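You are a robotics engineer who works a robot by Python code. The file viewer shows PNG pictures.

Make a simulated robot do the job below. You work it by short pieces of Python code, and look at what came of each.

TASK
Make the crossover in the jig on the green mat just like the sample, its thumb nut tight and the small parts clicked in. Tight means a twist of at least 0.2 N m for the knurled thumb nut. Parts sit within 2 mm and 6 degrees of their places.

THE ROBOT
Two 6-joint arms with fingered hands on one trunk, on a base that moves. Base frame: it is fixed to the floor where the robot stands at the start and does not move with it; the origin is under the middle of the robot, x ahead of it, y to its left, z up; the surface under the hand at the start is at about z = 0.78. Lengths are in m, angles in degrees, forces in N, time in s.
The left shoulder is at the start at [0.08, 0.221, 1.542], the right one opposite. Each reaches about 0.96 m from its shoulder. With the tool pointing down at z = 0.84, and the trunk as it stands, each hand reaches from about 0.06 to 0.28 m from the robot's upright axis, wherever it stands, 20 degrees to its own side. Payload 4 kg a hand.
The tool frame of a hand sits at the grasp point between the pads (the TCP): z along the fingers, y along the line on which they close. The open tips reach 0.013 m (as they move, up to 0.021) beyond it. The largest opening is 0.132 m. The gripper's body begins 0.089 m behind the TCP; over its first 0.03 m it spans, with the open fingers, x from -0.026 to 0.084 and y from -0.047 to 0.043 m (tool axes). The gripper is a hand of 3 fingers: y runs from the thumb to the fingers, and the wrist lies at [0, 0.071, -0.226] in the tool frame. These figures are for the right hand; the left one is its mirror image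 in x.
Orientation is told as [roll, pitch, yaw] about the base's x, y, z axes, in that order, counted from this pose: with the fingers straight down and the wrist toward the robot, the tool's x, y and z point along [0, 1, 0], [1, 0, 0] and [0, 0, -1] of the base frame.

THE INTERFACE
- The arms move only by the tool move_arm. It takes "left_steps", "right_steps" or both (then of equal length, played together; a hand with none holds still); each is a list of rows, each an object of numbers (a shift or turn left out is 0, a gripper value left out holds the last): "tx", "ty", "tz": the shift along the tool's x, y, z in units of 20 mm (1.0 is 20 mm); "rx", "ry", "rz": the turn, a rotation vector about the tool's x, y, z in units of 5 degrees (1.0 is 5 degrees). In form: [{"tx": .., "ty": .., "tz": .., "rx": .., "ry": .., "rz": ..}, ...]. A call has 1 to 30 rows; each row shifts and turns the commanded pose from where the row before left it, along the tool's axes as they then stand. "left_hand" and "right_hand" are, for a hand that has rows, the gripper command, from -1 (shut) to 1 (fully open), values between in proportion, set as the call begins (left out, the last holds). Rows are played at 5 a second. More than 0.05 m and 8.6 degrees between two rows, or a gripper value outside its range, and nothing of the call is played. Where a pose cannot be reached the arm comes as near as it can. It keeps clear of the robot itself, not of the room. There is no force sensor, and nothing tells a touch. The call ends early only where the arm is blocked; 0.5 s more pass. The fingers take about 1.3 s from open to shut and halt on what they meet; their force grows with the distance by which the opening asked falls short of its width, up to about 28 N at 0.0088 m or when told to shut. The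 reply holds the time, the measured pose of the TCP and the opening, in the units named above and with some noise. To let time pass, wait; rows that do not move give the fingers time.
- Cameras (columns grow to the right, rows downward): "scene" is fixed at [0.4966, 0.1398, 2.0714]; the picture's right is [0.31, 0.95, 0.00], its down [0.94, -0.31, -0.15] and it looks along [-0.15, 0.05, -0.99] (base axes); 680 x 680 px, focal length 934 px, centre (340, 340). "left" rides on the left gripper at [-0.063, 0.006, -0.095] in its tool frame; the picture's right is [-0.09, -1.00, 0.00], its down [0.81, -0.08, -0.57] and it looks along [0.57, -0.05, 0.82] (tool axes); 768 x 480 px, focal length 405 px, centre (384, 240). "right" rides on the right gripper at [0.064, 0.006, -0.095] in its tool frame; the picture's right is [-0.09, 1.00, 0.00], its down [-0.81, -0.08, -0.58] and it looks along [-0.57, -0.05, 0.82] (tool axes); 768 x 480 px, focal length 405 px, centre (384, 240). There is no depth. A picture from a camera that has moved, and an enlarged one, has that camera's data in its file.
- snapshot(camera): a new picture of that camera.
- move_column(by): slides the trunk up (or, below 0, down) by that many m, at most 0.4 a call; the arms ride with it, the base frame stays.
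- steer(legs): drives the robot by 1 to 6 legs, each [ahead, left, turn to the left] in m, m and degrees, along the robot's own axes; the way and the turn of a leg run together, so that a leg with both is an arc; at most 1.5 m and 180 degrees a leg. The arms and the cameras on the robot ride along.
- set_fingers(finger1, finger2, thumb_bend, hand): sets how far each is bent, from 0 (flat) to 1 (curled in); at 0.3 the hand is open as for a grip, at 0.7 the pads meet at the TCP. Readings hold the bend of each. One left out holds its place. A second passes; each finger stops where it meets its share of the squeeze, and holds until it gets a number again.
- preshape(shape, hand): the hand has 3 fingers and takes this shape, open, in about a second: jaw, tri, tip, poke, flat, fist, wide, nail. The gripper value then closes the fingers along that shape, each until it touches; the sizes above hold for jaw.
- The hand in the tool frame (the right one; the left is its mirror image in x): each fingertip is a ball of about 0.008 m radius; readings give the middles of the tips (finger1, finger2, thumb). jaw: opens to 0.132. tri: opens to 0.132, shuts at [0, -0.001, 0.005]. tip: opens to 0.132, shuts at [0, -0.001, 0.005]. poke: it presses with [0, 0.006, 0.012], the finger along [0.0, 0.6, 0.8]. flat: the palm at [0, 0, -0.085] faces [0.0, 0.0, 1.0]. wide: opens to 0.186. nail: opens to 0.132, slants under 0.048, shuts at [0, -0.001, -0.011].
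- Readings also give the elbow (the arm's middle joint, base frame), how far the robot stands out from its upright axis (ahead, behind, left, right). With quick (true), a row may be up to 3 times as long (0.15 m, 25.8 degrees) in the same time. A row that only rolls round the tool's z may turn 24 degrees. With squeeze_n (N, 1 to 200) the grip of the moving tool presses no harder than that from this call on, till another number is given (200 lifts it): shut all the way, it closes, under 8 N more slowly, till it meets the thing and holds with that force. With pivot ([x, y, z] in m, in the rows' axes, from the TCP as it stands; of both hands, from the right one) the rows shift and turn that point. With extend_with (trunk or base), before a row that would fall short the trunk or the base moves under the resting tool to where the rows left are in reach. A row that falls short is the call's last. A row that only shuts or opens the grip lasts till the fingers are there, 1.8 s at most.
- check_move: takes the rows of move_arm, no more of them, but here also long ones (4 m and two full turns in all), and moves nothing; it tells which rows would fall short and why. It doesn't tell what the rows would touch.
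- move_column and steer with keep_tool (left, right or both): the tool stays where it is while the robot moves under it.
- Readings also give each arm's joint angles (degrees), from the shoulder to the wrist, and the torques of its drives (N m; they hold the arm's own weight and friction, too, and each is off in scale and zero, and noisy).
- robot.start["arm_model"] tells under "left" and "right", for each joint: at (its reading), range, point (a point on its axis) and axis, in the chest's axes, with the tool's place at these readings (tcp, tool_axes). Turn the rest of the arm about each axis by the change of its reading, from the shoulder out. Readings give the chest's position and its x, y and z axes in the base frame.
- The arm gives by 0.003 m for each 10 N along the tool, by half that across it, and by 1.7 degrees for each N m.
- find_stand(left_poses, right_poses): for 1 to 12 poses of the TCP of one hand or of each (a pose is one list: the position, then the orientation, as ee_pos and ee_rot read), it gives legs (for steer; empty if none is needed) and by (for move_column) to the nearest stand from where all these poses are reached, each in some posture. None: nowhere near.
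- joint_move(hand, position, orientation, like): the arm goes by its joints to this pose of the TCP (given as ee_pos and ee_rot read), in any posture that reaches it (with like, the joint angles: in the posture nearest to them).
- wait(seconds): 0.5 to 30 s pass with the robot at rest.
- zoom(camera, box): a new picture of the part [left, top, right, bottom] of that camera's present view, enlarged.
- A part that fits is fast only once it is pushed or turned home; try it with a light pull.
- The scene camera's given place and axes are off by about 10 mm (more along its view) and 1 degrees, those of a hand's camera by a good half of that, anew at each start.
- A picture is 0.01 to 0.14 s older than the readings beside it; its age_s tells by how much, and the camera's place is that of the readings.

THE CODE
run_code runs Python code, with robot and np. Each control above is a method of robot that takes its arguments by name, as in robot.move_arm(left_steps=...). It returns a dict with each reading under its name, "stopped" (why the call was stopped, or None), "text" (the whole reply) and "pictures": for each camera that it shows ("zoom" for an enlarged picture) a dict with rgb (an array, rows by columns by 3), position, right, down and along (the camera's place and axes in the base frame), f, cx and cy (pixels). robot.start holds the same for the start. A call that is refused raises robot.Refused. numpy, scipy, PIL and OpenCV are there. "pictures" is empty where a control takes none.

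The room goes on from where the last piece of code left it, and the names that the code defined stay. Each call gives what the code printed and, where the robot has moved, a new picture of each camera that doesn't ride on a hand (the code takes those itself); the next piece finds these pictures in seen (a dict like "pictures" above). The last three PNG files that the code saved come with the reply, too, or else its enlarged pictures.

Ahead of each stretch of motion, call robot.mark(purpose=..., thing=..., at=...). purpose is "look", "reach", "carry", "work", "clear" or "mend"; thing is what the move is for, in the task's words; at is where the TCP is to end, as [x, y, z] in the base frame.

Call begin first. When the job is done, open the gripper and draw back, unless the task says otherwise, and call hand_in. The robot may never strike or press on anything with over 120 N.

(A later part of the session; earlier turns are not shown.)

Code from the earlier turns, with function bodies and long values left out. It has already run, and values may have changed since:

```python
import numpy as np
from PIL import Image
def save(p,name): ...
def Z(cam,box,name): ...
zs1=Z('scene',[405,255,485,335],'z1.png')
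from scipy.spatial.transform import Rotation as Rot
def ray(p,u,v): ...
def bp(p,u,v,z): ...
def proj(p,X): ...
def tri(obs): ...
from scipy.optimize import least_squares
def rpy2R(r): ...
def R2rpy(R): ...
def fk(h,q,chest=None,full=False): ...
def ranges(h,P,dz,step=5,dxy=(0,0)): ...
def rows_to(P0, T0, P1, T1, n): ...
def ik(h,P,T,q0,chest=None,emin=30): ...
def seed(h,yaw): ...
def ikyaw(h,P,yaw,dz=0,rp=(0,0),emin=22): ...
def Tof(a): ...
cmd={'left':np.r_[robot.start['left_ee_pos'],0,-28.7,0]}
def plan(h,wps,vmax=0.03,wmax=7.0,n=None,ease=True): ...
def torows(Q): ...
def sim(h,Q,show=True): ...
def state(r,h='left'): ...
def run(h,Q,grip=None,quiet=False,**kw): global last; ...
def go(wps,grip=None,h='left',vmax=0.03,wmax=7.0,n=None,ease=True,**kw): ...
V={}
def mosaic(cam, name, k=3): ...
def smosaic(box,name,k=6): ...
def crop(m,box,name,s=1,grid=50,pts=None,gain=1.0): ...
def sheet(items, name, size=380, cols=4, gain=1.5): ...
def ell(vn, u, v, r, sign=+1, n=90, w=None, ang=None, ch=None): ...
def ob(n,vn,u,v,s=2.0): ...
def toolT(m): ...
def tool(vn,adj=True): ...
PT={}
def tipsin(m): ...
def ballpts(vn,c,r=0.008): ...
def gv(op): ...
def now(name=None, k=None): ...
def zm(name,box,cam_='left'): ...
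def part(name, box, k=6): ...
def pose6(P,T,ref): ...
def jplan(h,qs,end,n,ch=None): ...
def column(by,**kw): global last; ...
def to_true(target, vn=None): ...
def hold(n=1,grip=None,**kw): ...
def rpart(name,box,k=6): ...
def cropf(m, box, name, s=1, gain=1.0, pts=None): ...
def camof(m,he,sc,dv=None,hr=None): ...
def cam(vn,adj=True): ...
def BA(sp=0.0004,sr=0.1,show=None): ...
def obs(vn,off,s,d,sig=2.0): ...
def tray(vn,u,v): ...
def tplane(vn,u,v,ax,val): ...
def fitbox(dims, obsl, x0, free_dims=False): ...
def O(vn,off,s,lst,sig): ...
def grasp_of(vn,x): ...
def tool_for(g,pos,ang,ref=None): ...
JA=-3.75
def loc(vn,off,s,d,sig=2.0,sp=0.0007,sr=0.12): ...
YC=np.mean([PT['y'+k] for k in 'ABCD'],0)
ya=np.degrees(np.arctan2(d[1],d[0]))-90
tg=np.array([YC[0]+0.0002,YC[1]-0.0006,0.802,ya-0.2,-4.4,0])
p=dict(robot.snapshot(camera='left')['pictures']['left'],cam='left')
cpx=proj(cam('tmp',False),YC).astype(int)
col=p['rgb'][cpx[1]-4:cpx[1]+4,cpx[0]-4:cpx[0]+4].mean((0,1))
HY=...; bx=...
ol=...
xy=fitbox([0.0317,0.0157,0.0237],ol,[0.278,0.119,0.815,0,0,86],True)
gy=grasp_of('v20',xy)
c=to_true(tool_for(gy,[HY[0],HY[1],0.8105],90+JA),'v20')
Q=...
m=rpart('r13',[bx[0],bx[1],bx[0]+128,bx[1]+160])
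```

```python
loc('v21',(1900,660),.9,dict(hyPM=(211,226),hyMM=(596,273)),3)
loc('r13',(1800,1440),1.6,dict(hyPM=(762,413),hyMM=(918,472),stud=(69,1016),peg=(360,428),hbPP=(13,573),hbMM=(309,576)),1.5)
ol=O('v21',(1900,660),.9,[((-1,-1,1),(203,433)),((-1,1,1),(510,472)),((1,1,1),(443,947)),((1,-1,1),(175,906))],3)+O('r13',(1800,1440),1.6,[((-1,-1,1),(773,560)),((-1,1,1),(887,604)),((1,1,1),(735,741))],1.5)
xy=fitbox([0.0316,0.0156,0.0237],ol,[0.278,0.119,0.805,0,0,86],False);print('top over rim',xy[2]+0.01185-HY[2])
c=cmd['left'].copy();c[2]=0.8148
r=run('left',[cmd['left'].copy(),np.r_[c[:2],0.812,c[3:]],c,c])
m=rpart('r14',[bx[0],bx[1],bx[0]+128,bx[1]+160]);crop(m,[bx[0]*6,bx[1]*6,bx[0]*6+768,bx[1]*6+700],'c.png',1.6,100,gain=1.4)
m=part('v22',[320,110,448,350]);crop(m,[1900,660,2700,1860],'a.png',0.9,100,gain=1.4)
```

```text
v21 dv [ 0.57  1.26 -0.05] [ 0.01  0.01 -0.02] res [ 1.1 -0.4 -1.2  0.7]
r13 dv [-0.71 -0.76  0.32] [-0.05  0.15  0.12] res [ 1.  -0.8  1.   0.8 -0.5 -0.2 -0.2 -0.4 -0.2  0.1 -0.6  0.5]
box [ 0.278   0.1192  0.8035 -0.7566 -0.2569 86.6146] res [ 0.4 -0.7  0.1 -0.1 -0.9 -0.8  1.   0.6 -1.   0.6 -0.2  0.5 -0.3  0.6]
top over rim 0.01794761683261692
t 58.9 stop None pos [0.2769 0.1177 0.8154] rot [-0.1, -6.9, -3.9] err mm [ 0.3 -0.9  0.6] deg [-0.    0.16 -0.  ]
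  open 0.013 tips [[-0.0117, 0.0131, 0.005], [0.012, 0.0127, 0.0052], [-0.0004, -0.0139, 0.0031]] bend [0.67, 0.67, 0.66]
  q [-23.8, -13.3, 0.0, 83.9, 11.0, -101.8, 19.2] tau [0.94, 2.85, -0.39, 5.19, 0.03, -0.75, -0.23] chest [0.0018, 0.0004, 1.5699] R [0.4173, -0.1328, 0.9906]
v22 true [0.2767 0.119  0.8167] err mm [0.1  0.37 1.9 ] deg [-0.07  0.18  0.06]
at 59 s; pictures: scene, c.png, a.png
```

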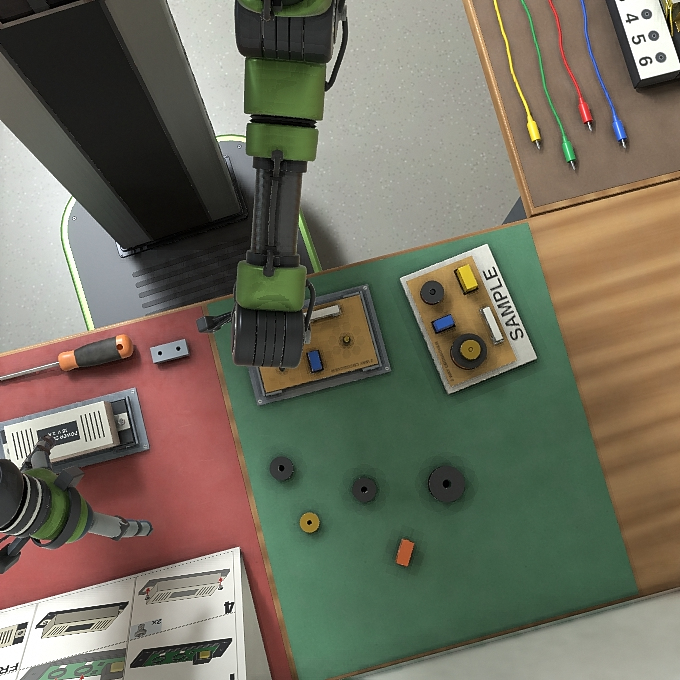

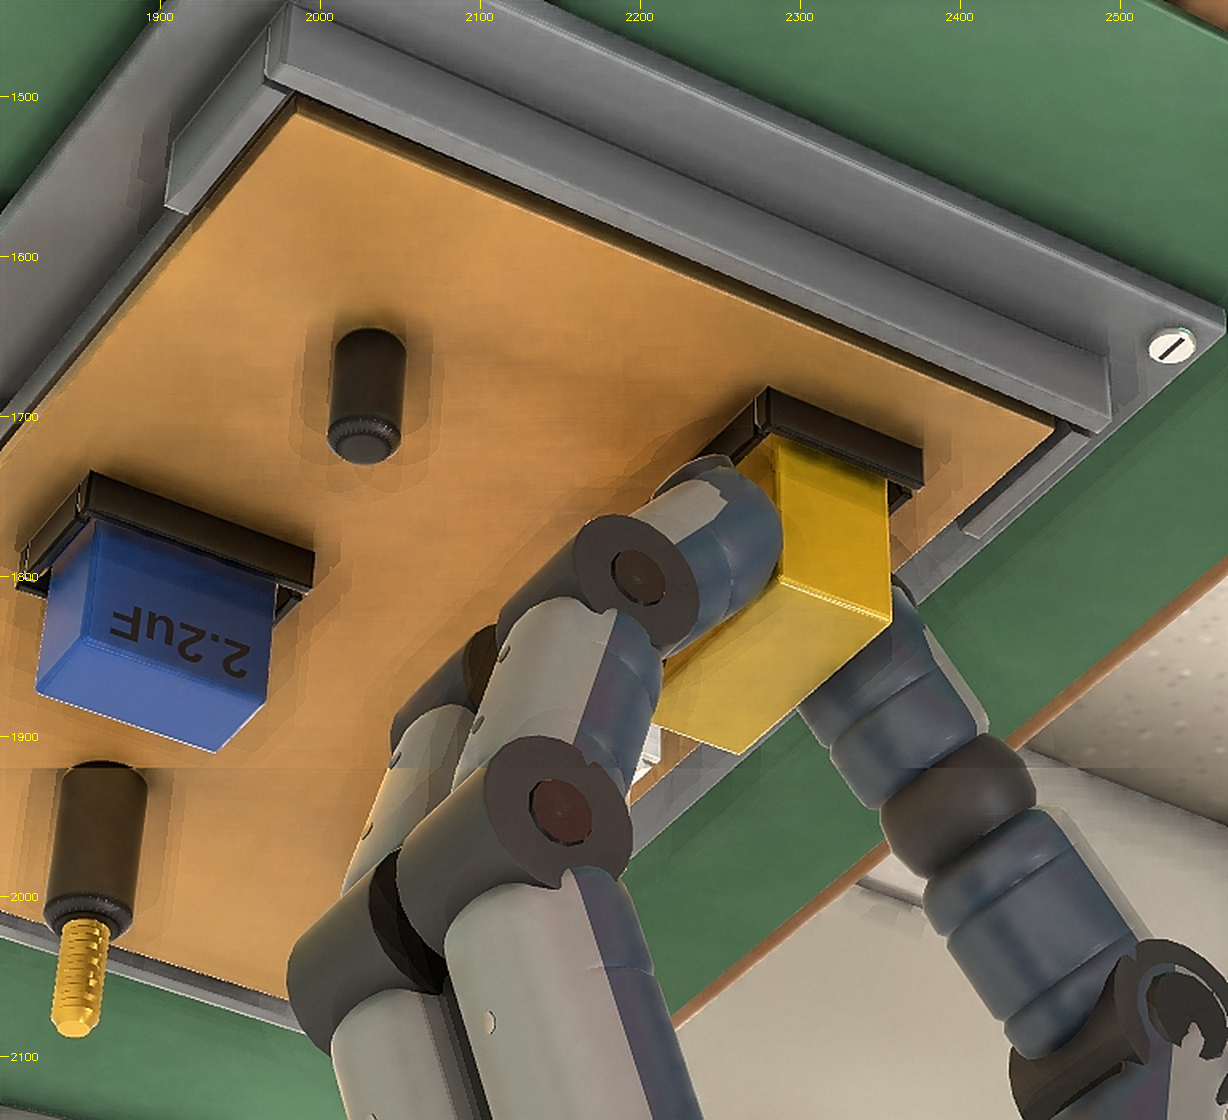

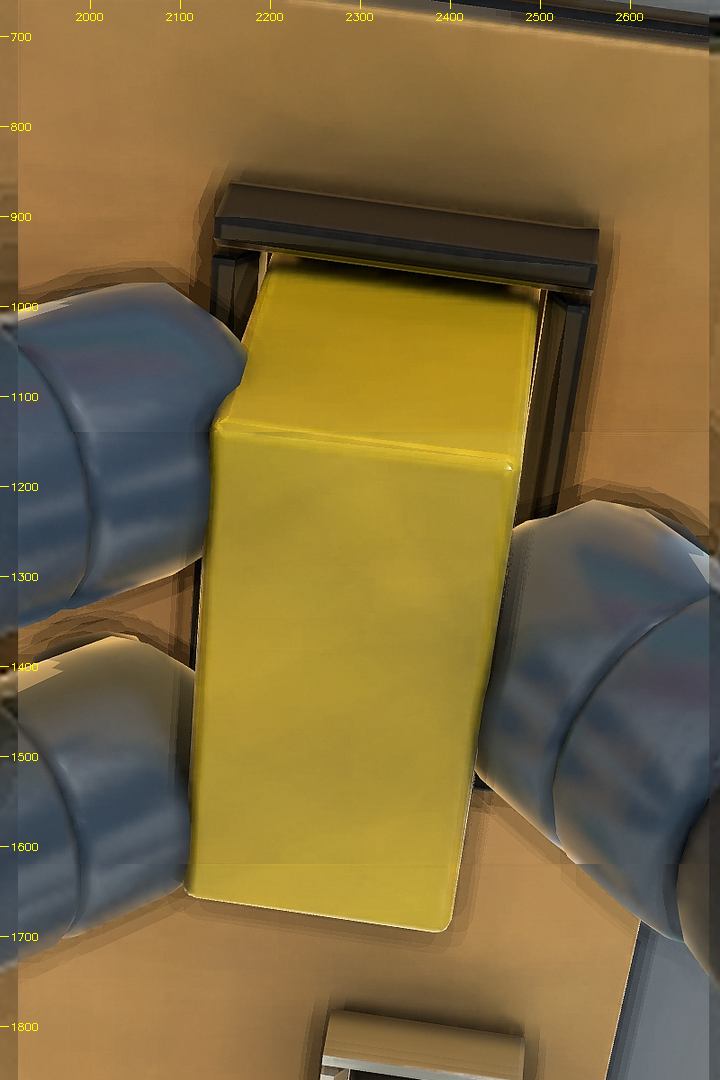

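```python
c=cmd['left'].copy();c[2]=0.8112
r=go([c],n=2,ease=False,quiet=True)
robot.mark(purpose='clear',thing='yellow capacitor',at=[0.277,0.119,0.85])
r=hold(1,gv(0.024))
CC=PT['coil'].copy();print(CC);yw=50
tc=CC[:2]-0.0011*np.array([np.cos(np.radians(yw)),np.sin(np.radians(yw))])
c=cmd['left'].copy()
Q=plan('left',[[c[0]-0.002,c[1],0.835,c[3],-7,0],[0.295,0.115,0.855,0,-7,0],[0.36,0.098,0.855,20,-6,0],[0.44,0.076,0.845,yw-3,-3,0],[tc[0],tc[1],0.826,yw,-2,0]],vmax=0.024)
o=sim('left',Q);t=robot.check_move(left_steps=torows(Q+[np.r_[tc,0.795,yw,-2,0]]))['text'];print(t);print(ikyaw('left',[tc[0],tc[1],0.795],yw,0.028,(-2,0)))
if 'every row' in t:
    robot.mark(purpose='reach',thing='small red coil',at=[tc[0],tc[1],0.796])
    r=run('left',Q,grip=gv(0.046))
    m=part('v23',[256,60,512,380]);crop(m,[1536,400,3072,2160],'a.png',0.7,100,gain=1.5,pts=[proj(cam('v23'),CC)])
    s5=smosaic([230,275,456,501],'s7');crop(s5,[30,50,1000,800],'b.png',1.2,100,gain=1.2,pts=[proj(cam('s7'),PT[k]) for k in PT if k[0]=='h' or k in('peg','stud')])
```

```text
t 60.9 stop None pos [0.277  0.1185 0.8137] rot [-0.1, -7.0, -3.9] err mm [ 0.4 -0.1  2.5] deg [-0.01  0.06 -0.  ]
  open 0.0242 tips [[-0.0118, 0.0201, 0.0051], [0.0113, 0.0191, 0.005], [-0.0001, -0.0211, 0.0038]] bend [0.63, 0.63, 0.62]
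  q [-23.8, -13.2, 0.0, 83.3, 10.9, -101.3, 19.0] tau [0.84, 3.44, -0.45, 4.38, 0.05, -0.62, -0.2] chest [0.0016, 0.0003, 1.5701] R [0.4171, -0.1328, 0.9906]
[0.4584 0.0725 0.7959]
n 12 qmin [ -24.  -15.   54.   11. -108.   19.    0.] qmax [-13.5  14.2  90.4  33.5 -87.8  57.2   0. ] maxstep 6.8
every row is in reach
left fingertips at the last pose, as now bent (base frame): [[0.48, 0.079, 0.791], [0.461, 0.095, 0.791], [0.444, 0.055, 0.791]]
(array([-13.7,  18.1,   0. ,  41.6,  34.1, -80.8,  51.7]), np.float64(0.0))
t 63.8 stop None pos [0.458  0.0706 0.825 ] rot [0.3, -1.8, 49.9] err mm [ 0.3 -1.  -1. ] deg [ 0.04  0.36 -0.09]
  open 0.0448 tips [[-0.0119, 0.0312, 0.005], [0.0112, 0.0306, 0.0046], [-0.0004, -0.0311, 0.0042]] bend [0.56, 0.56, 0.56]
  q [-13.8, 13.7, 0.0, 54.7, 33.6, -88.0, 56.7] tau [0.43, 12.31, -0.13, 4.69, 0.24, -0.35, -0.22] chest [0.004, -0.0003, 1.5719] R [0.4173, -0.133, 0.9905]
v23 true [0.4585 0.0717 0.8262] err mm [0.82 0.08 0.2 ] deg [0.05 0.36 0.19]
at 64 s; pictures: scene, a.png, b.png
```

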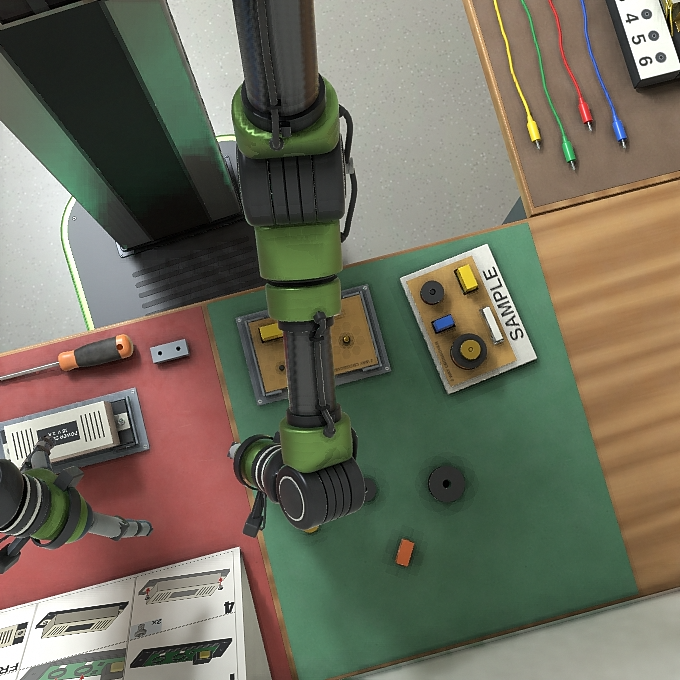

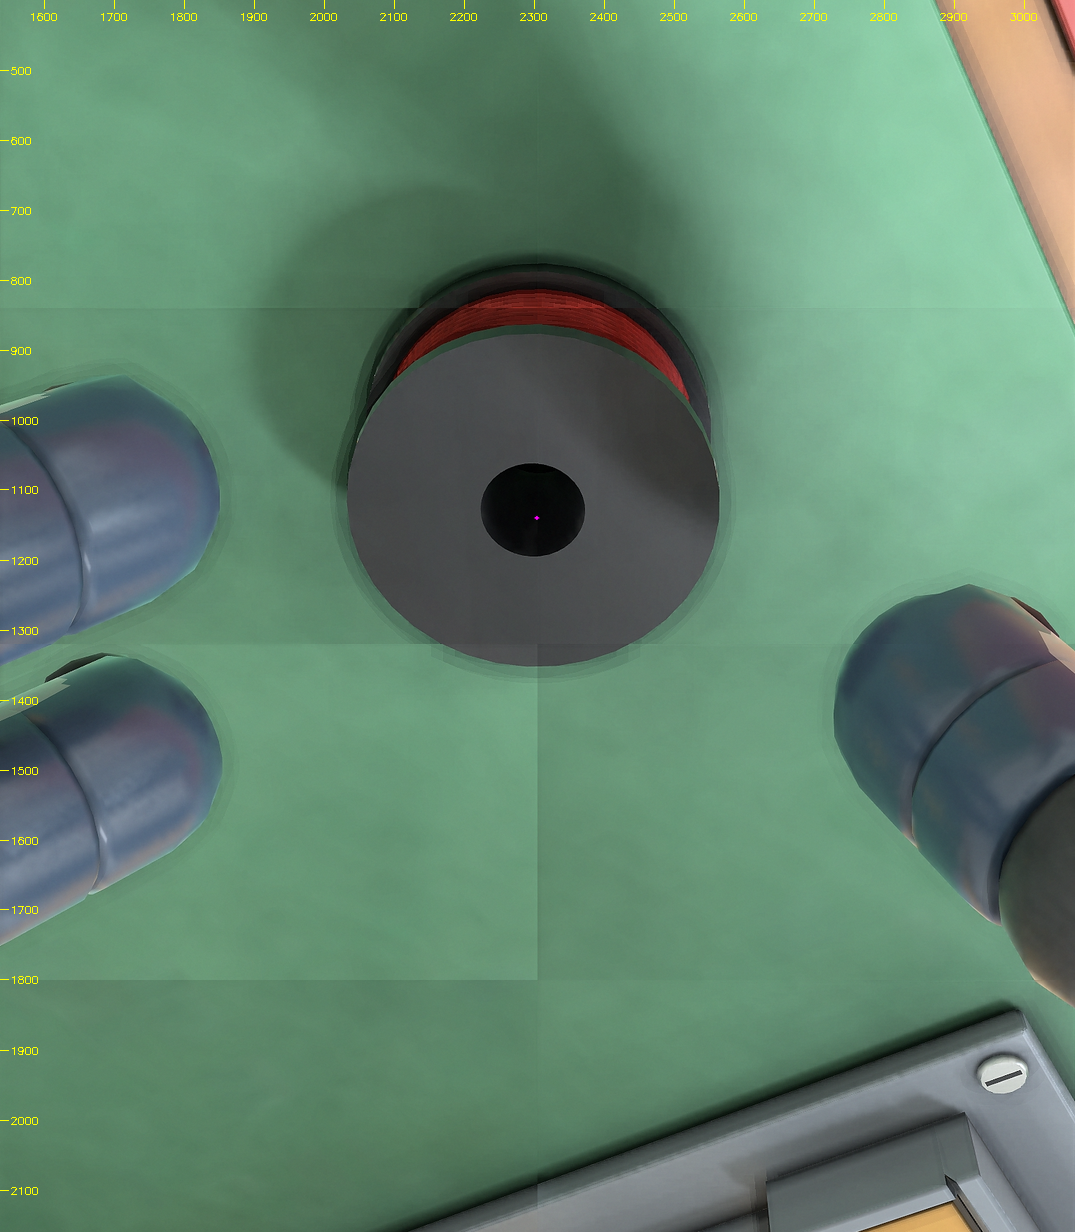

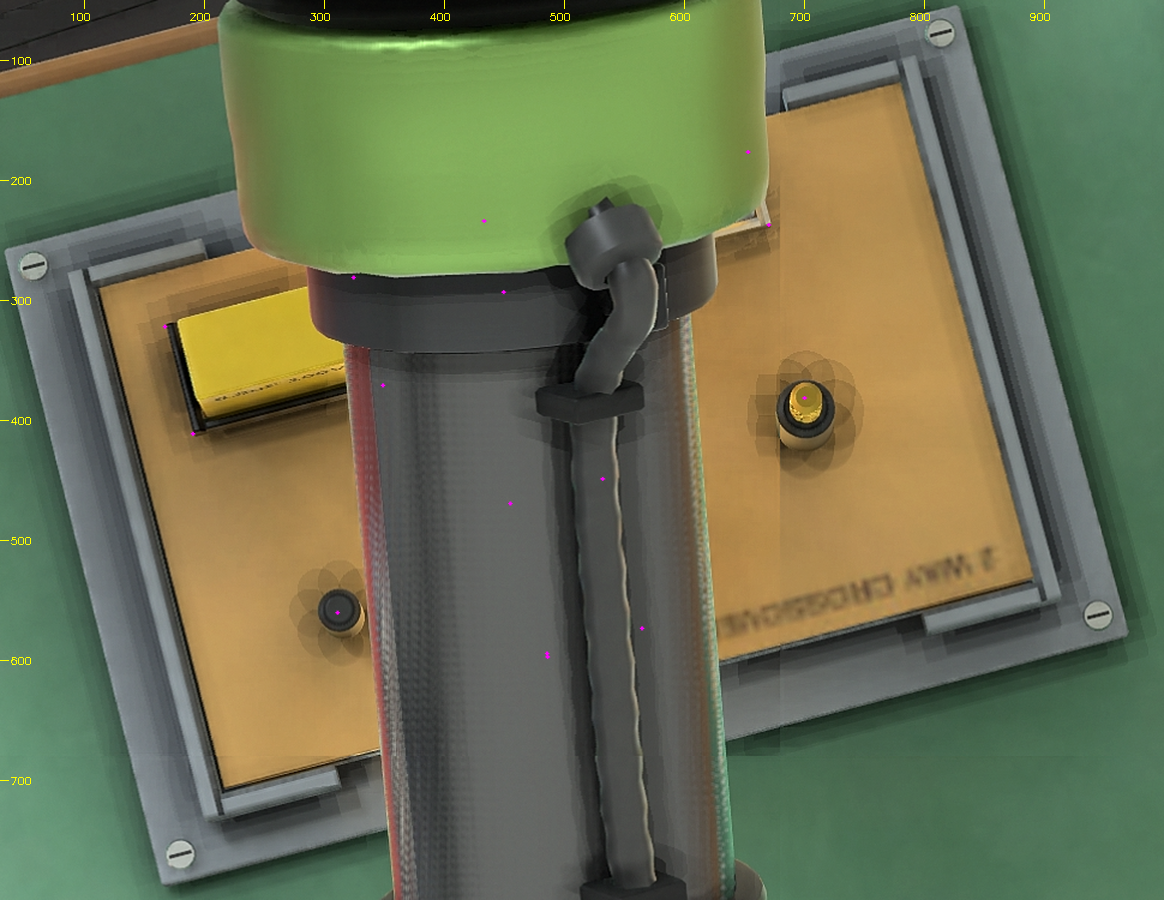

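```python
from scipy.ndimage import map_coordinates,gaussian_filter1d
def projN(c,X):
    d=X-c['position'];w=d@c['along'];return np.c_[c['cx']+c['f']*(d@c['right'])/w,c['cy']+c['f']*(d@c['down'])/w]
def circ(x,h,r,t):
    R=Rot.from_euler('xy',x[3:5],degrees=True).as_matrix();return x[:3]+np.c_[r*np.cos(t),r*np.sin(t),np.full(len(t),h)]@R.T
def fitcyl(x0,specs,prior=(0.003,0.003,0.003,5,5),ws=(16,8,4,3),freer=False):
    # specs: (view, height, radius, [ranges of angle in deg, 0 = side that faces the camera])
    x=np.array(x0,float);x00=x.copy();dr=np.zeros(len(specs))
    for w in ws:
        D=[]
        for k,(vn,h,r,rgs) in enumerate(specs):
            c=cam(vn);a0=np.arctan2(*(c['position']-x[:3])[1::-1]);t=a0+np.radians(np.concatenate([np.arange(a,b,4.) for a,b in rgs]))
            p=projN(c,circ(x,h,r+dr[k],t));q=projN(c,circ(x,h,r+dr[k],t+1e-3));n=(q-p)[:,::-1]*[1,-1];n/=np.linalg.norm(n,axis=1)[:,None]
            ww=w*(1 if V[vn]['cam']=='left' else 0.5);s=np.arange(-ww-3,ww+3,.25);Pq=p[:,None]+s[None,:,None]*n[:,None]
            x0_,y0_=int(Pq[...,0].min())-2,int(Pq[...,1].min())-2;img=V[vn]['rgb'][y0_:int(Pq[...,1].max())+3,x0_:int(Pq[...,0].max())+3].astype(np.float32)
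            g=sum(gaussian_filter1d(map_coordinates(img[...,j],[Pq[...,1]-.5-y0_,Pq[...,0]-.5-x0_],order=1),4,order=1,axis=1)**2 for j in range(3))
            g[:,np.abs(s)>ww]=0;i=g.argmax(1);D.append((c,h,r,t,n,p+s[i][:,None]*n,vn))
        def f(y):
            rr=y[5:] if freer else dr
            return np.concatenate([((projN(c,circ(y,h,r+rr[k],t))-e)*n).sum(1) for k,(c,h,r,t,n,e,vn) in enumerate(D)]+[(y[:5]-x00)/prior]+([rr/0.002] if freer else []))
        s_=least_squares(f,np.r_[x,dr] if freer else x,loss='cauchy',f_scale=1.5,x_scale=np.r_[[1e-3]*3,1,1,[1e-3]*(len(specs) if freer else 0)]);x=s_.x[:5]
        if freer: dr=s_.x[5:]
    print('cyl',x.round(4),'radii',[round((sp[2]+d)*1000,2) for sp,d in zip(specs,dr)],'med res',np.median(np.abs(s_.fun)).round(2))
    return x,{vn:np.vstack([d[5] for d in D if d[6]==vn]) for vn in {d[6] for d in D}}
e=ell('v23',1536+533/.7,400+510/.7,(74,66,0));ob('coil','v23',*e[0],1.0);ob('scPM','v23',1536+1003/.7,400+1078/.7,2);BA(show=['coil'])
x,ed=fitcyl(np.r_[PT['coil'],0,0],[('v23',0,0.0045,[(0,360)]),('v23',0,0.016,[(70,290)]),('v23',-0.016,0.016,[(-60,60)])],prior=(1e-5,1e-5,1e-5,.01,.01),freer=True)
CC=PT['coil'].copy();tc=CC[:2]-0.0011*np.array([np.cos(np.radians(yw)),np.sin(np.radians(yw))])
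tg=to_true([tc[0],tc[1],0.7957,yw,-2,0],'v23');print(tg)
r=go([tg],vmax=0.01,quiet=True)
r=hold(1,-1,squeeze_n=20)
m=part('v24',[256,120,512,360]);crop(m,[1536,600,3072,2160],'b.png',0.7,100,gain=1.5,pts=[proj(cam('v24'),CC)])
```

```text
cost 85.5 dof 181 he [-5.82  0.24 -4.12] [ 0.02  0.09 -0.43] sd [0.71 0.52 2.06] [0.11 0.1  0.09]
scene [1.8 3.8 1.4] [-0.13 -0.29 -0.08] right [-2.6  1.2 -1.9] [ 0.    0.   -0.31]
r2 [ 0.1  0.1 -0.1] [-0.1  -0.05 -0.06]; r3 [-0.  -0.1  0.1] [0.1  0.05 0.07]; v0 [-0.2  0.1  0.1] [0.1  0.06 0.02]; v1 [ 0.5 -0.  -0.1] [-0.03 -0.09 -0.04]; v2 [-0.1  0.4 -0.2] [-0.02 -0.08  0.01]; v23 [-0.2  0.   0.1] [-0.    0.01  0.02]; v3 [-0.5 -0.3 -0.1] [ 0.05  0.06 -0.01]; v4 [ 0.4 -0.3  0.2] [0.02 0.07 0.04]; v7 [ 0.2  0.  -0.1] [ 0.   -0.03 -0.01]
coil [0.4589 0.0721 0.7944] r2:[-0.2 -0.2] s4:[-0.2 -0.2] v23:[-0.   0.1]
cyl [0.4588 0.0721 0.7944 0.0004 0.0002] radii [np.float64(4.5), np.float64(16.03), np.float64(16.02)] med res 0.24
[ 0.4576  0.0711  0.7954 49.8071 -2.1966 -0.3073]
t 66.7 stop None pos [0.4557 0.0716 0.7954] rot [-0.2, -2.1, 49.9] err mm [-1.9  0.5  0. ] deg [-0.    0.14  0.1 ]
  open 0.0237 tips [[-0.0118, 0.0219, 0.0052], [0.0114, 0.0195, 0.0053], [0.0002, -0.0192, 0.0043]] bend [0.62, 0.63, 0.63]
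  q [-13.7, 17.0, 0.0, 43.9, 33.9, -81.5, 52.1] tau [0.64, 13.41, -0.2, 4.39, 0.26, -0.47, -0.15] chest [0.0037, -0.0003, 1.5719] R [0.4173, -0.133, 0.9905]
v24 true [0.4559 0.0717 0.7962] err mm [-1.67  0.65  0.83] deg [-0.04  0.14  0.21]
at 67 s; pictures: scene, b.png
```

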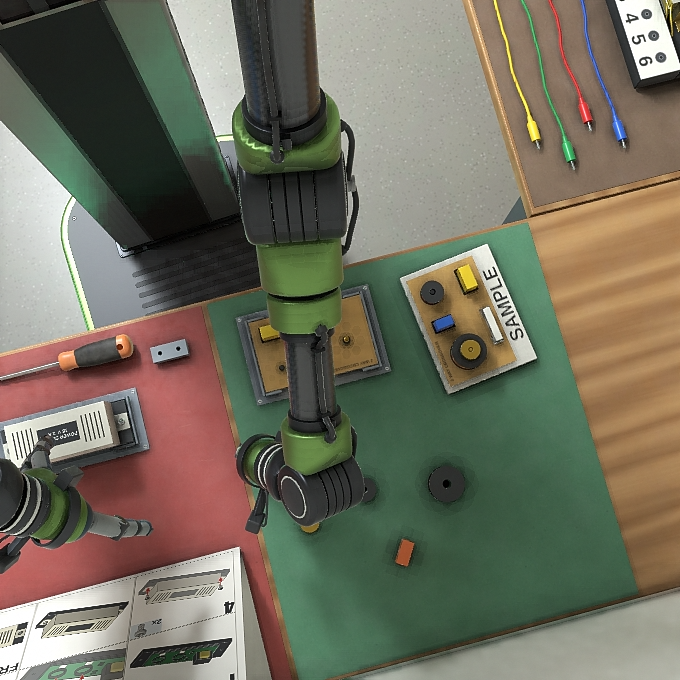

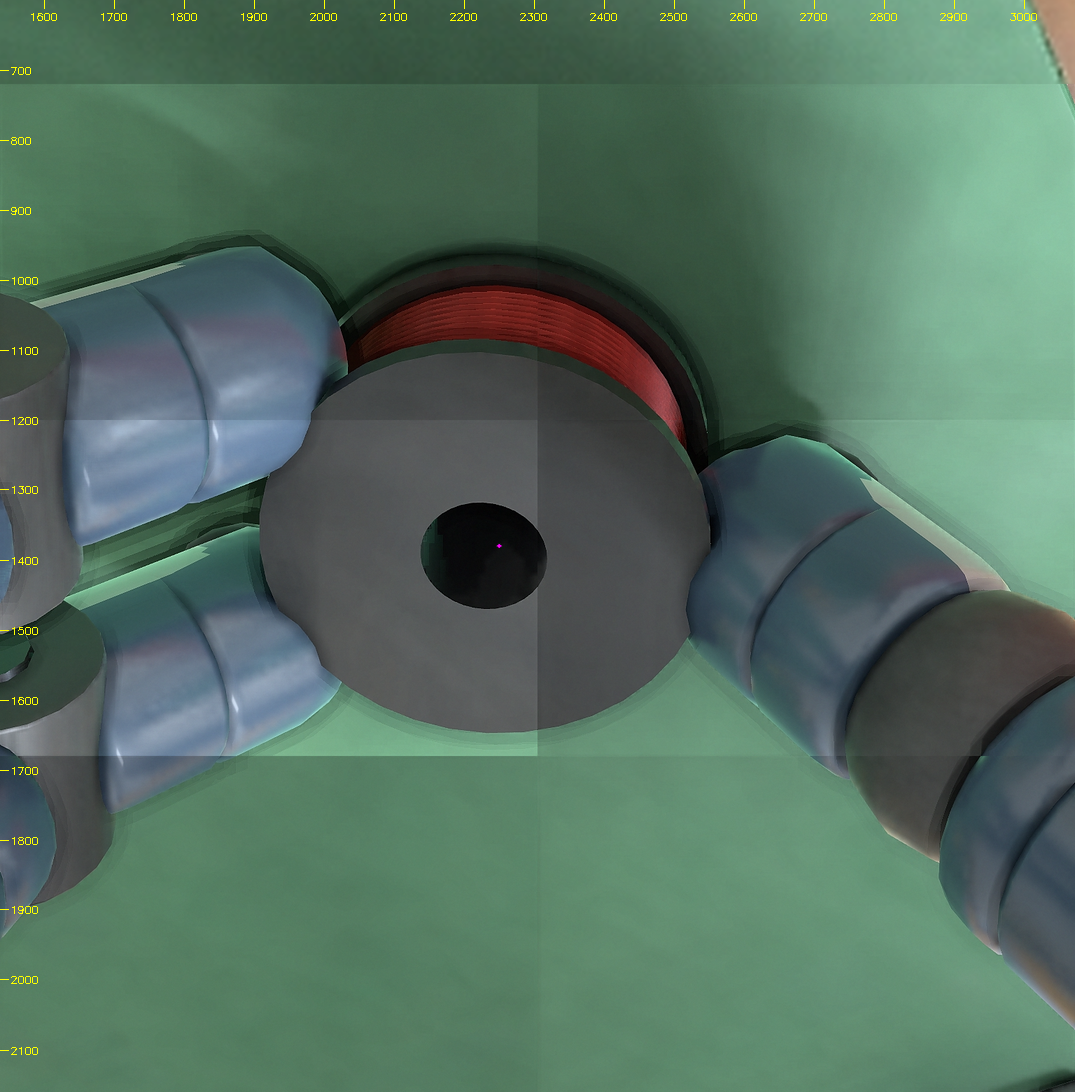

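```python
X0=bp(cam('v24'),1536+484/.7,600+555/.7,CC[2]+0.0003)
xc,ed=fitcyl(np.r_[X0,0,0],[('v24',0,0.0045,[(0,360)]),('v24',0,0.016,[(-20,25),(135,225)]),('v24',-0.016,0.016,[(-35,35)])],ws=(10,5,3,3))
def grasp_cyl(vn,x):
    P,T=tool(vn);R=Rot.from_euler('xy',x[3:5],degrees=True).as_matrix();return T.T@(x[:3]-P),T.T@R[:,2]
def tool_cyl(g,pos,yaw):
    def f(a): return (Tof([yaw,a[0],a[1]])@g[1])[:2]
    a=least_squares(f,[0,0]).x;T=Tof([yaw,*a]);return np.r_[np.array(pos)-T@g[0],yaw,a]
gc=grasp_cyl('v24',xc);print(gc)
PG=PT['peg'];print(PG,PT['hbPM0'])
tg=tool_cyl(gc,[PG[0],PG[1],PG[2]+0.016+0.008],-51);print(tg)
robot.mark(purpose='carry',thing='small red coil',at=[tg[0],tg[1],0.807])
c=cmd['left'].copy()
Q=plan('left',[[c[0]-0.004,c[1]+0.001,0.822,47,-2.2,0],[0.40,0.085,0.846,5,-5,0],[0.345,0.109,0.846,-42,-4,0],tg],vmax=0.022)
o=sim('left',Q);t=robot.check_move(left_steps=torows(Q))['text'];print(t)
if 'every row' in t:
    r=run('left',Q)
    m=mosaic('left','v25',6);now();Image.fromarray(np.clip(m['rgb']*1.3,0,255).astype(np.uint8)).resize((1536,960),Image.LANCZOS).save('b.png')
    crop(m,[1700,500,2900,1900],'a.png',0.8,100,gain=1.4,pts=[proj(cam('v25'),PG),proj(cam('v25'),np.r_[PG[:2],PT['hbPM0'][2]])])
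    bx=[280,230];m=rpart('r15',[bx[0],bx[1],bx[0]+128,bx[1]+160]);crop(m,[bx[0]*6,bx[1]*6,bx[0]*6+768,bx[1]*6+760],'c.png',1.6,100,gain=1.4);print(np.array(bx)*6)
```

```text
cyl [ 0.4593  0.073   0.7955 -1.4248  1.1597] radii [np.float64(4.5), np.float64(16.0), np.float64(16.0)] med res 0.23
(array([-0.0017,  0.0031,  0.0008]), array([-0.0035,  0.0681, -0.9977]))
[0.3303 0.1148 0.8041] [0.3493 0.1499 0.791 ]
[  0.3296   0.1183   0.8287 -51.      -3.9067  -0.1984]
n 17 qmin [ -27.   -5.   42.  -14. -111.  -24.    0.] qmax [-13.6  18.   78.8  33.9 -80.7  53.3   0. ] maxstep 6.2
every row is in reach
left fingertips at the last pose, as now bent (base frame): [[0.334, 0.093, 0.826], [0.351, 0.11, 0.826], [0.317, 0.132, 0.824]]
t 70.7 stop None pos [0.3304 0.1181 0.8288] rot [-0.1, -3.7, -51.0] err mm [ 0.8 -0.2  0.1] deg [0.22 0.05 0.01]
  open 0.0238 tips [[-0.0119, 0.021, 0.0044], [0.0121, 0.018, 0.0046], [0.0002, -0.0192, 0.0043]] bend [0.62, 0.63, 0.63]
  q [-27.1, -5.4, 0.0, 78.7, -14.4, -106.6, -24.0] tau [0.68, 5.68, -0.09, 4.64, -0.45, -0.63, -0.23] chest [0.002, -0.0007, 1.5706] R [0.4174, -0.1328, 0.9904]
true [0.3294 0.1192 0.8297] err mm [-0.2   0.88  0.99] deg [0.23 0.13 0.1 ]
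[1680 1380]
at 71 s; pictures: scene, b.png, a.png, c.png
```

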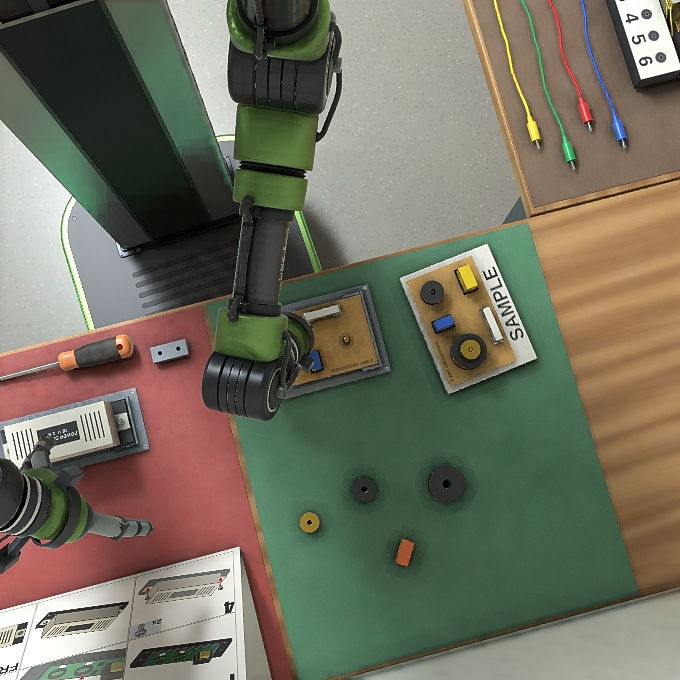

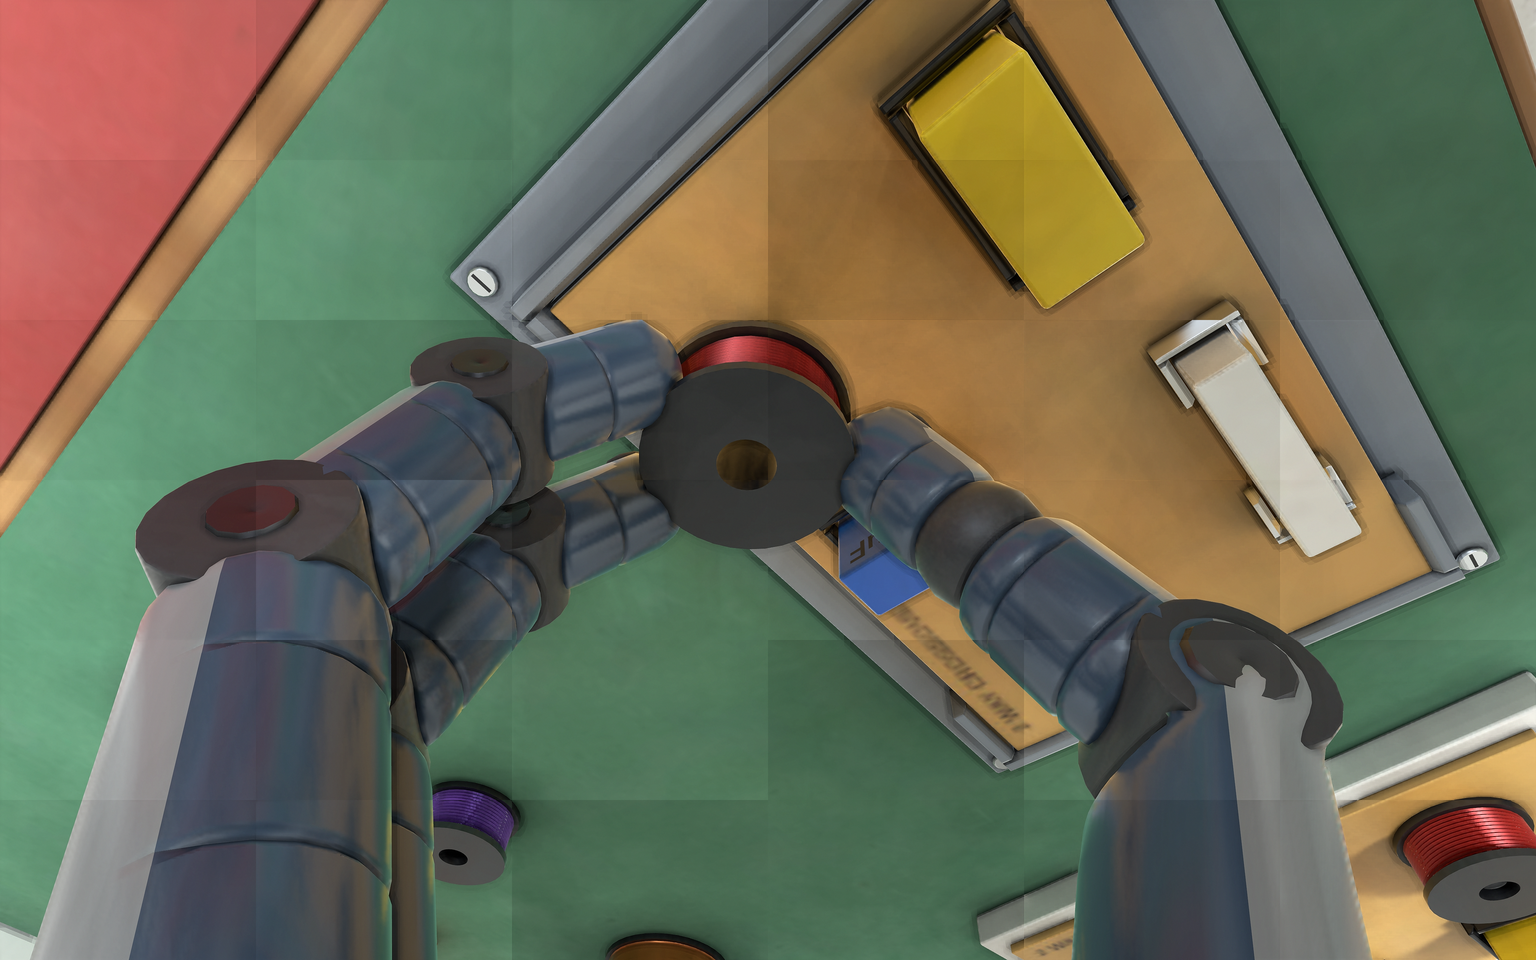

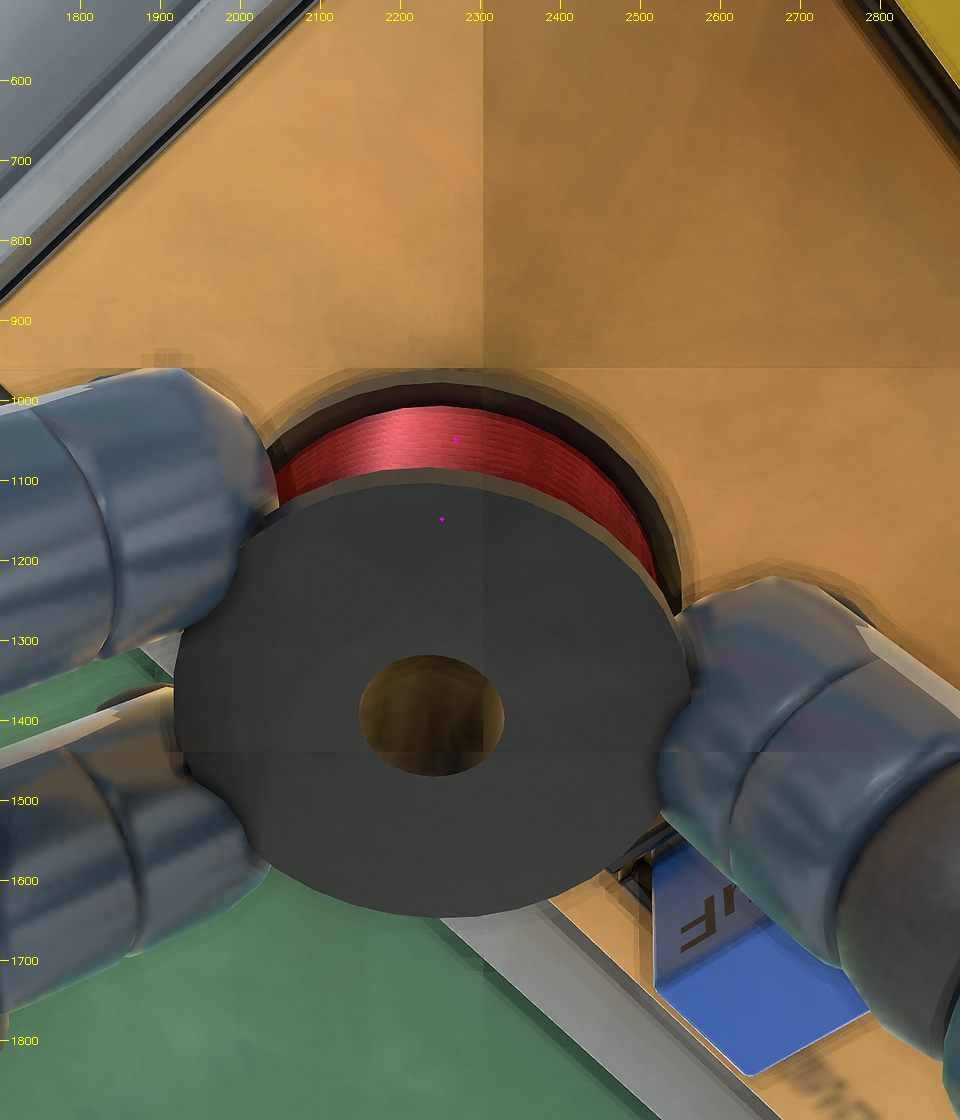

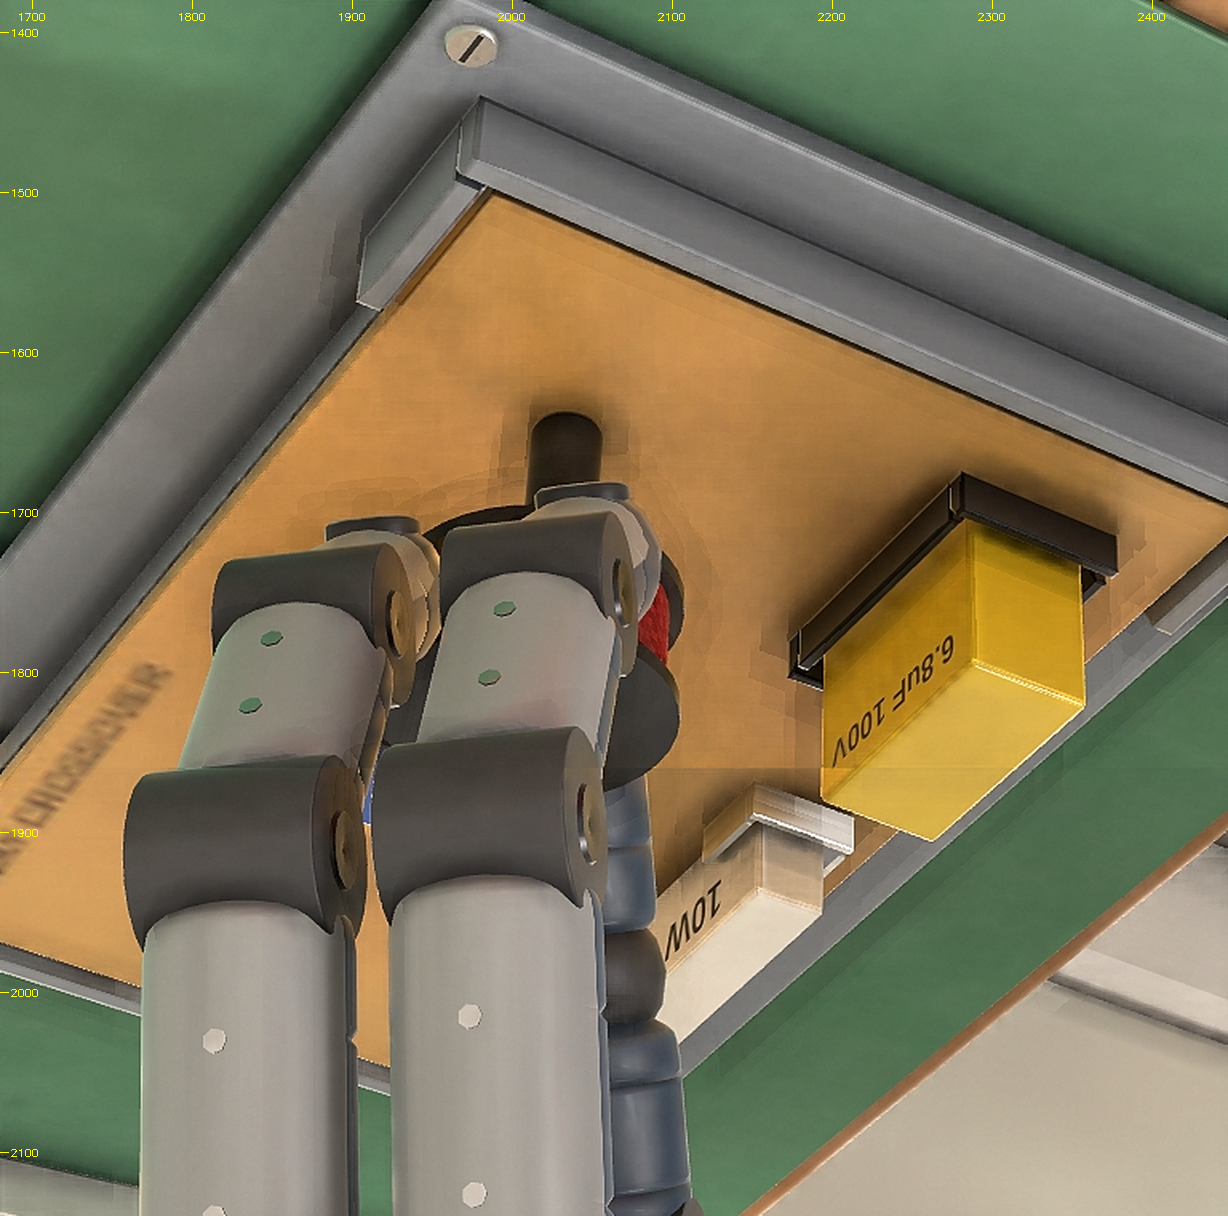

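```python
names=['scPM','scMP','hyPM','hyPP','hrPM','hrMM','purple','scoil']
sheet([('v25',*proj(cam('v25'),PT[n]),75,[proj(cam('v25'),PT[n])]) for n in names],'a.png',size=375,gain=1.8)
for vn in ['s4','s7']:
    e=ell(vn,311,560,16);e2=ell(vn,700.3,381.5,8,sign=1,w=3,ch=(1,1,-1));print(vn,e[:4],e2[:4])
```

```text
s4 (array([311.1343, 560.9474]), array([35.8, 36. ]), 0.06, 90) (array([700.2687, 383.1707]), array([17.2, 17.5]), 0.08, 90)
s7 (array([312.7961, 558.7034]), array([35.7, 35.7]), 0.08, 90) (array([703.1136, 383.1102]), array([17.9, 22.9]), 0.21, 54)
at 71 s; pictures: a.png
```

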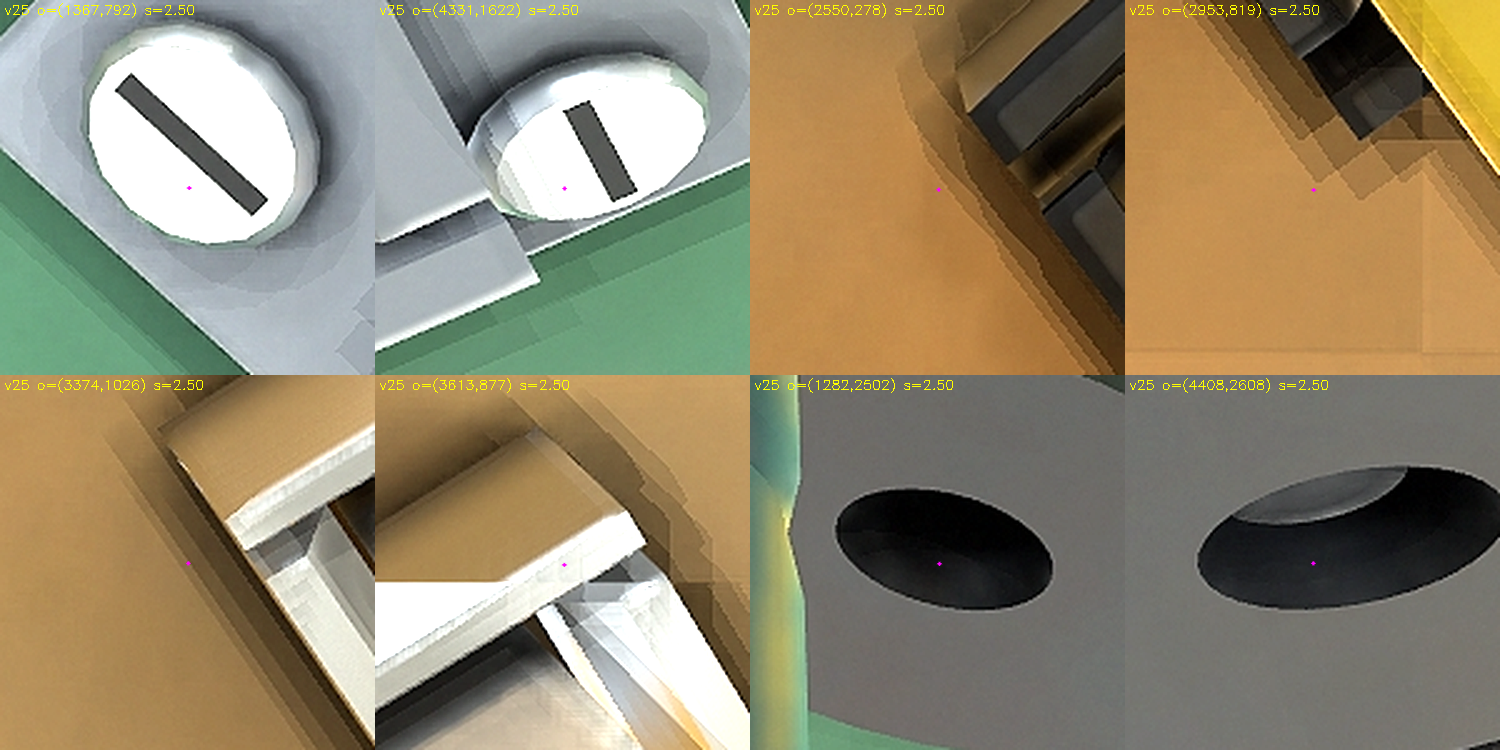

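```python
ob('scPM','v25',1367+191.5/2.5,792+144/2.5,1.5);ob('scMP','v25',4331+(600-375)/2.5,1622+151/2.5,1.5);ob('purple','v25',1282+(944-750)/2.5,2502+(549-375)/2.5,1.5);ob('scoil','v25',4408+(1353-1125)/2.5,2608+(537-375)/2.5,2)
BA(show=['sc','purple','peg','stud'])
for n,(u,v) in dict(hyPM=(2550+(971-750)/2.5,278+113/2.5),hyPP=(2953+(1360-1125)/2.5,819+140/2.5),hrPM=(3374+227/2.5,1026+(520-375)/2.5),hrMM=(3613+(627-375)/2.5,877+(511-375)/2.5)).items():
    print(n,((bp(cam('v25'),u,v,PT[n][2])-PT[n])*1000).round(2))
X0=bp(cam('v25'),1700+431.5/.8,500+715/.8,tool('v25')[0][2]-0.0007)
xc,ed=fitcyl(np.r_[X0,0,0],[('v25',0,0.0045,[(0,360)]),('v25',0,0.016,[(-20,25),(135,225)]),('v25',-0.016,0.016,[(-35,35)])],ws=(10,5,3,3))
crop(V['v25'],[1800,850,2700,1750],'a.png',1,100,gain=1.4,pts=ed['v25'])
PG=bp(cam('s7'),312.8,558.7,PT['peg'][2]-0.0008);print('peg',PG,PT['peg'],bp(cam('s4'),311.13,560.95,PT['peg'][2]-0.0008));gc=grasp_cyl('v25',xc);print(gc,tool('v25')[0],cmd['left'])
```

```text
cost 88.7 dof 189 he [-5.19  0.34 -5.2 ] [ 0.03  0.08 -0.46] sd [0.44 0.39 1.4 ] [0.07 0.07 0.08]
scene [1.7 3.5 2. ] [-0.11 -0.27 -0.04] right [-2.4  2.4 -2.4] [ 0.03  0.03 -0.34]
r2 [ 0.1  0.1 -0.1] [-0.1  -0.05 -0.06]; r3 [-0.  -0.1  0.1] [0.1  0.05 0.07]; v0 [-0.2 -0.1  0.2] [0.06 0.08 0.03]; v1 [ 0.4 -0.  -0.2] [-0.02 -0.09 -0.03]; v2 [-0.2  0.6 -0.2] [-0.02 -0.07  0.01]; v23 [-0.3 -0.2  0.1] [-0.01  0.01  0.03]; v25 [ 0.2  0.3 -0. ] [-0.   -0.02 -0.04]; v3 [-0.6 -0.2 -0.1] [ 0.05  0.06 -0.02]; v4 [ 0.3 -0.2  0.2] [0.02 0.07 0.04]; v7 [ 0.2 -0.  -0.1] [-0.   -0.03  0.  ]
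purple [0.5211 0.1697 0.7961] v0:[0.1 0. ] v1:[-0.   0.5] v2:[0.3 0. ] s2:[-0.3  0.6] v3:[ 0.  -0.4] v25:[0.2 0.2]
scoil [0.2947 0.3448 0.8092] v1:[ 0.3 -0.6] v2:[-0.5  0.5] s3:[-0.2 -0.3] v25:[-0.8  0.2]
scPP [0.3735 0.2528 0.7852] v2:[ 0.1 -0.3] s1:[ 0.  -0.3] r2:[ 0.2 -0.3] s4:[-0.7 -0.2] v4:[-0.2  0.3] v7:[-0.2 -0.9] r3:[-0.2  0.2]
scPM [0.3619 0.0714 0.7851] r2:[1.  1.4] s4:[-0.5 -0.1] v7:[-0.7 -2.7] v23:[ 0.6 -0.1] v25:[0.1 0. ]
scMM [0.2442 0.0791 0.7847] r2:[0.7 0.1] s4:[0.4 0.3]
peg [0.3298 0.1148 0.8052] r2:[-0.3 -0.4] s4:[0.5 0.5] v7:[0.1 2.2] r3:[-0.9 -1.4]
stud [0.3216 0.2105 0.8265] r2:[0.6 0.2] s4:[0.2 0.3]
scMP [0.2559 0.2605 0.7852] s4:[-0.2  0.4] v2:[-0.7 -0.1] v25:[ 0.1 -0. ]
hyPM [-0.28  0.06  0.  ]
hyPP [-0.28  0.42  0.  ]
hrPM [-0.04  0.31  0.  ]
hrMM [-0.42  0.47  0.  ]
cyl [ 0.3303  0.1167  0.8302 -0.7493 -0.8726] radii [np.float64(4.5), np.float64(16.0), np.float64(16.0)] med res 0.21
peg [0.3294 0.1152 0.8044] [0.3298 0.1148 0.8052] [0.3298 0.1146 0.8044]
(array([-0.0012,  0.0026, -0.0003]), array([-0.0061,  0.0441, -0.999 ])) [0.3297 0.1195 0.8296] [  0.3296   0.1183   0.8287 -51.      -3.9067  -0.1984]
at 71 s; pictures: a.png
```

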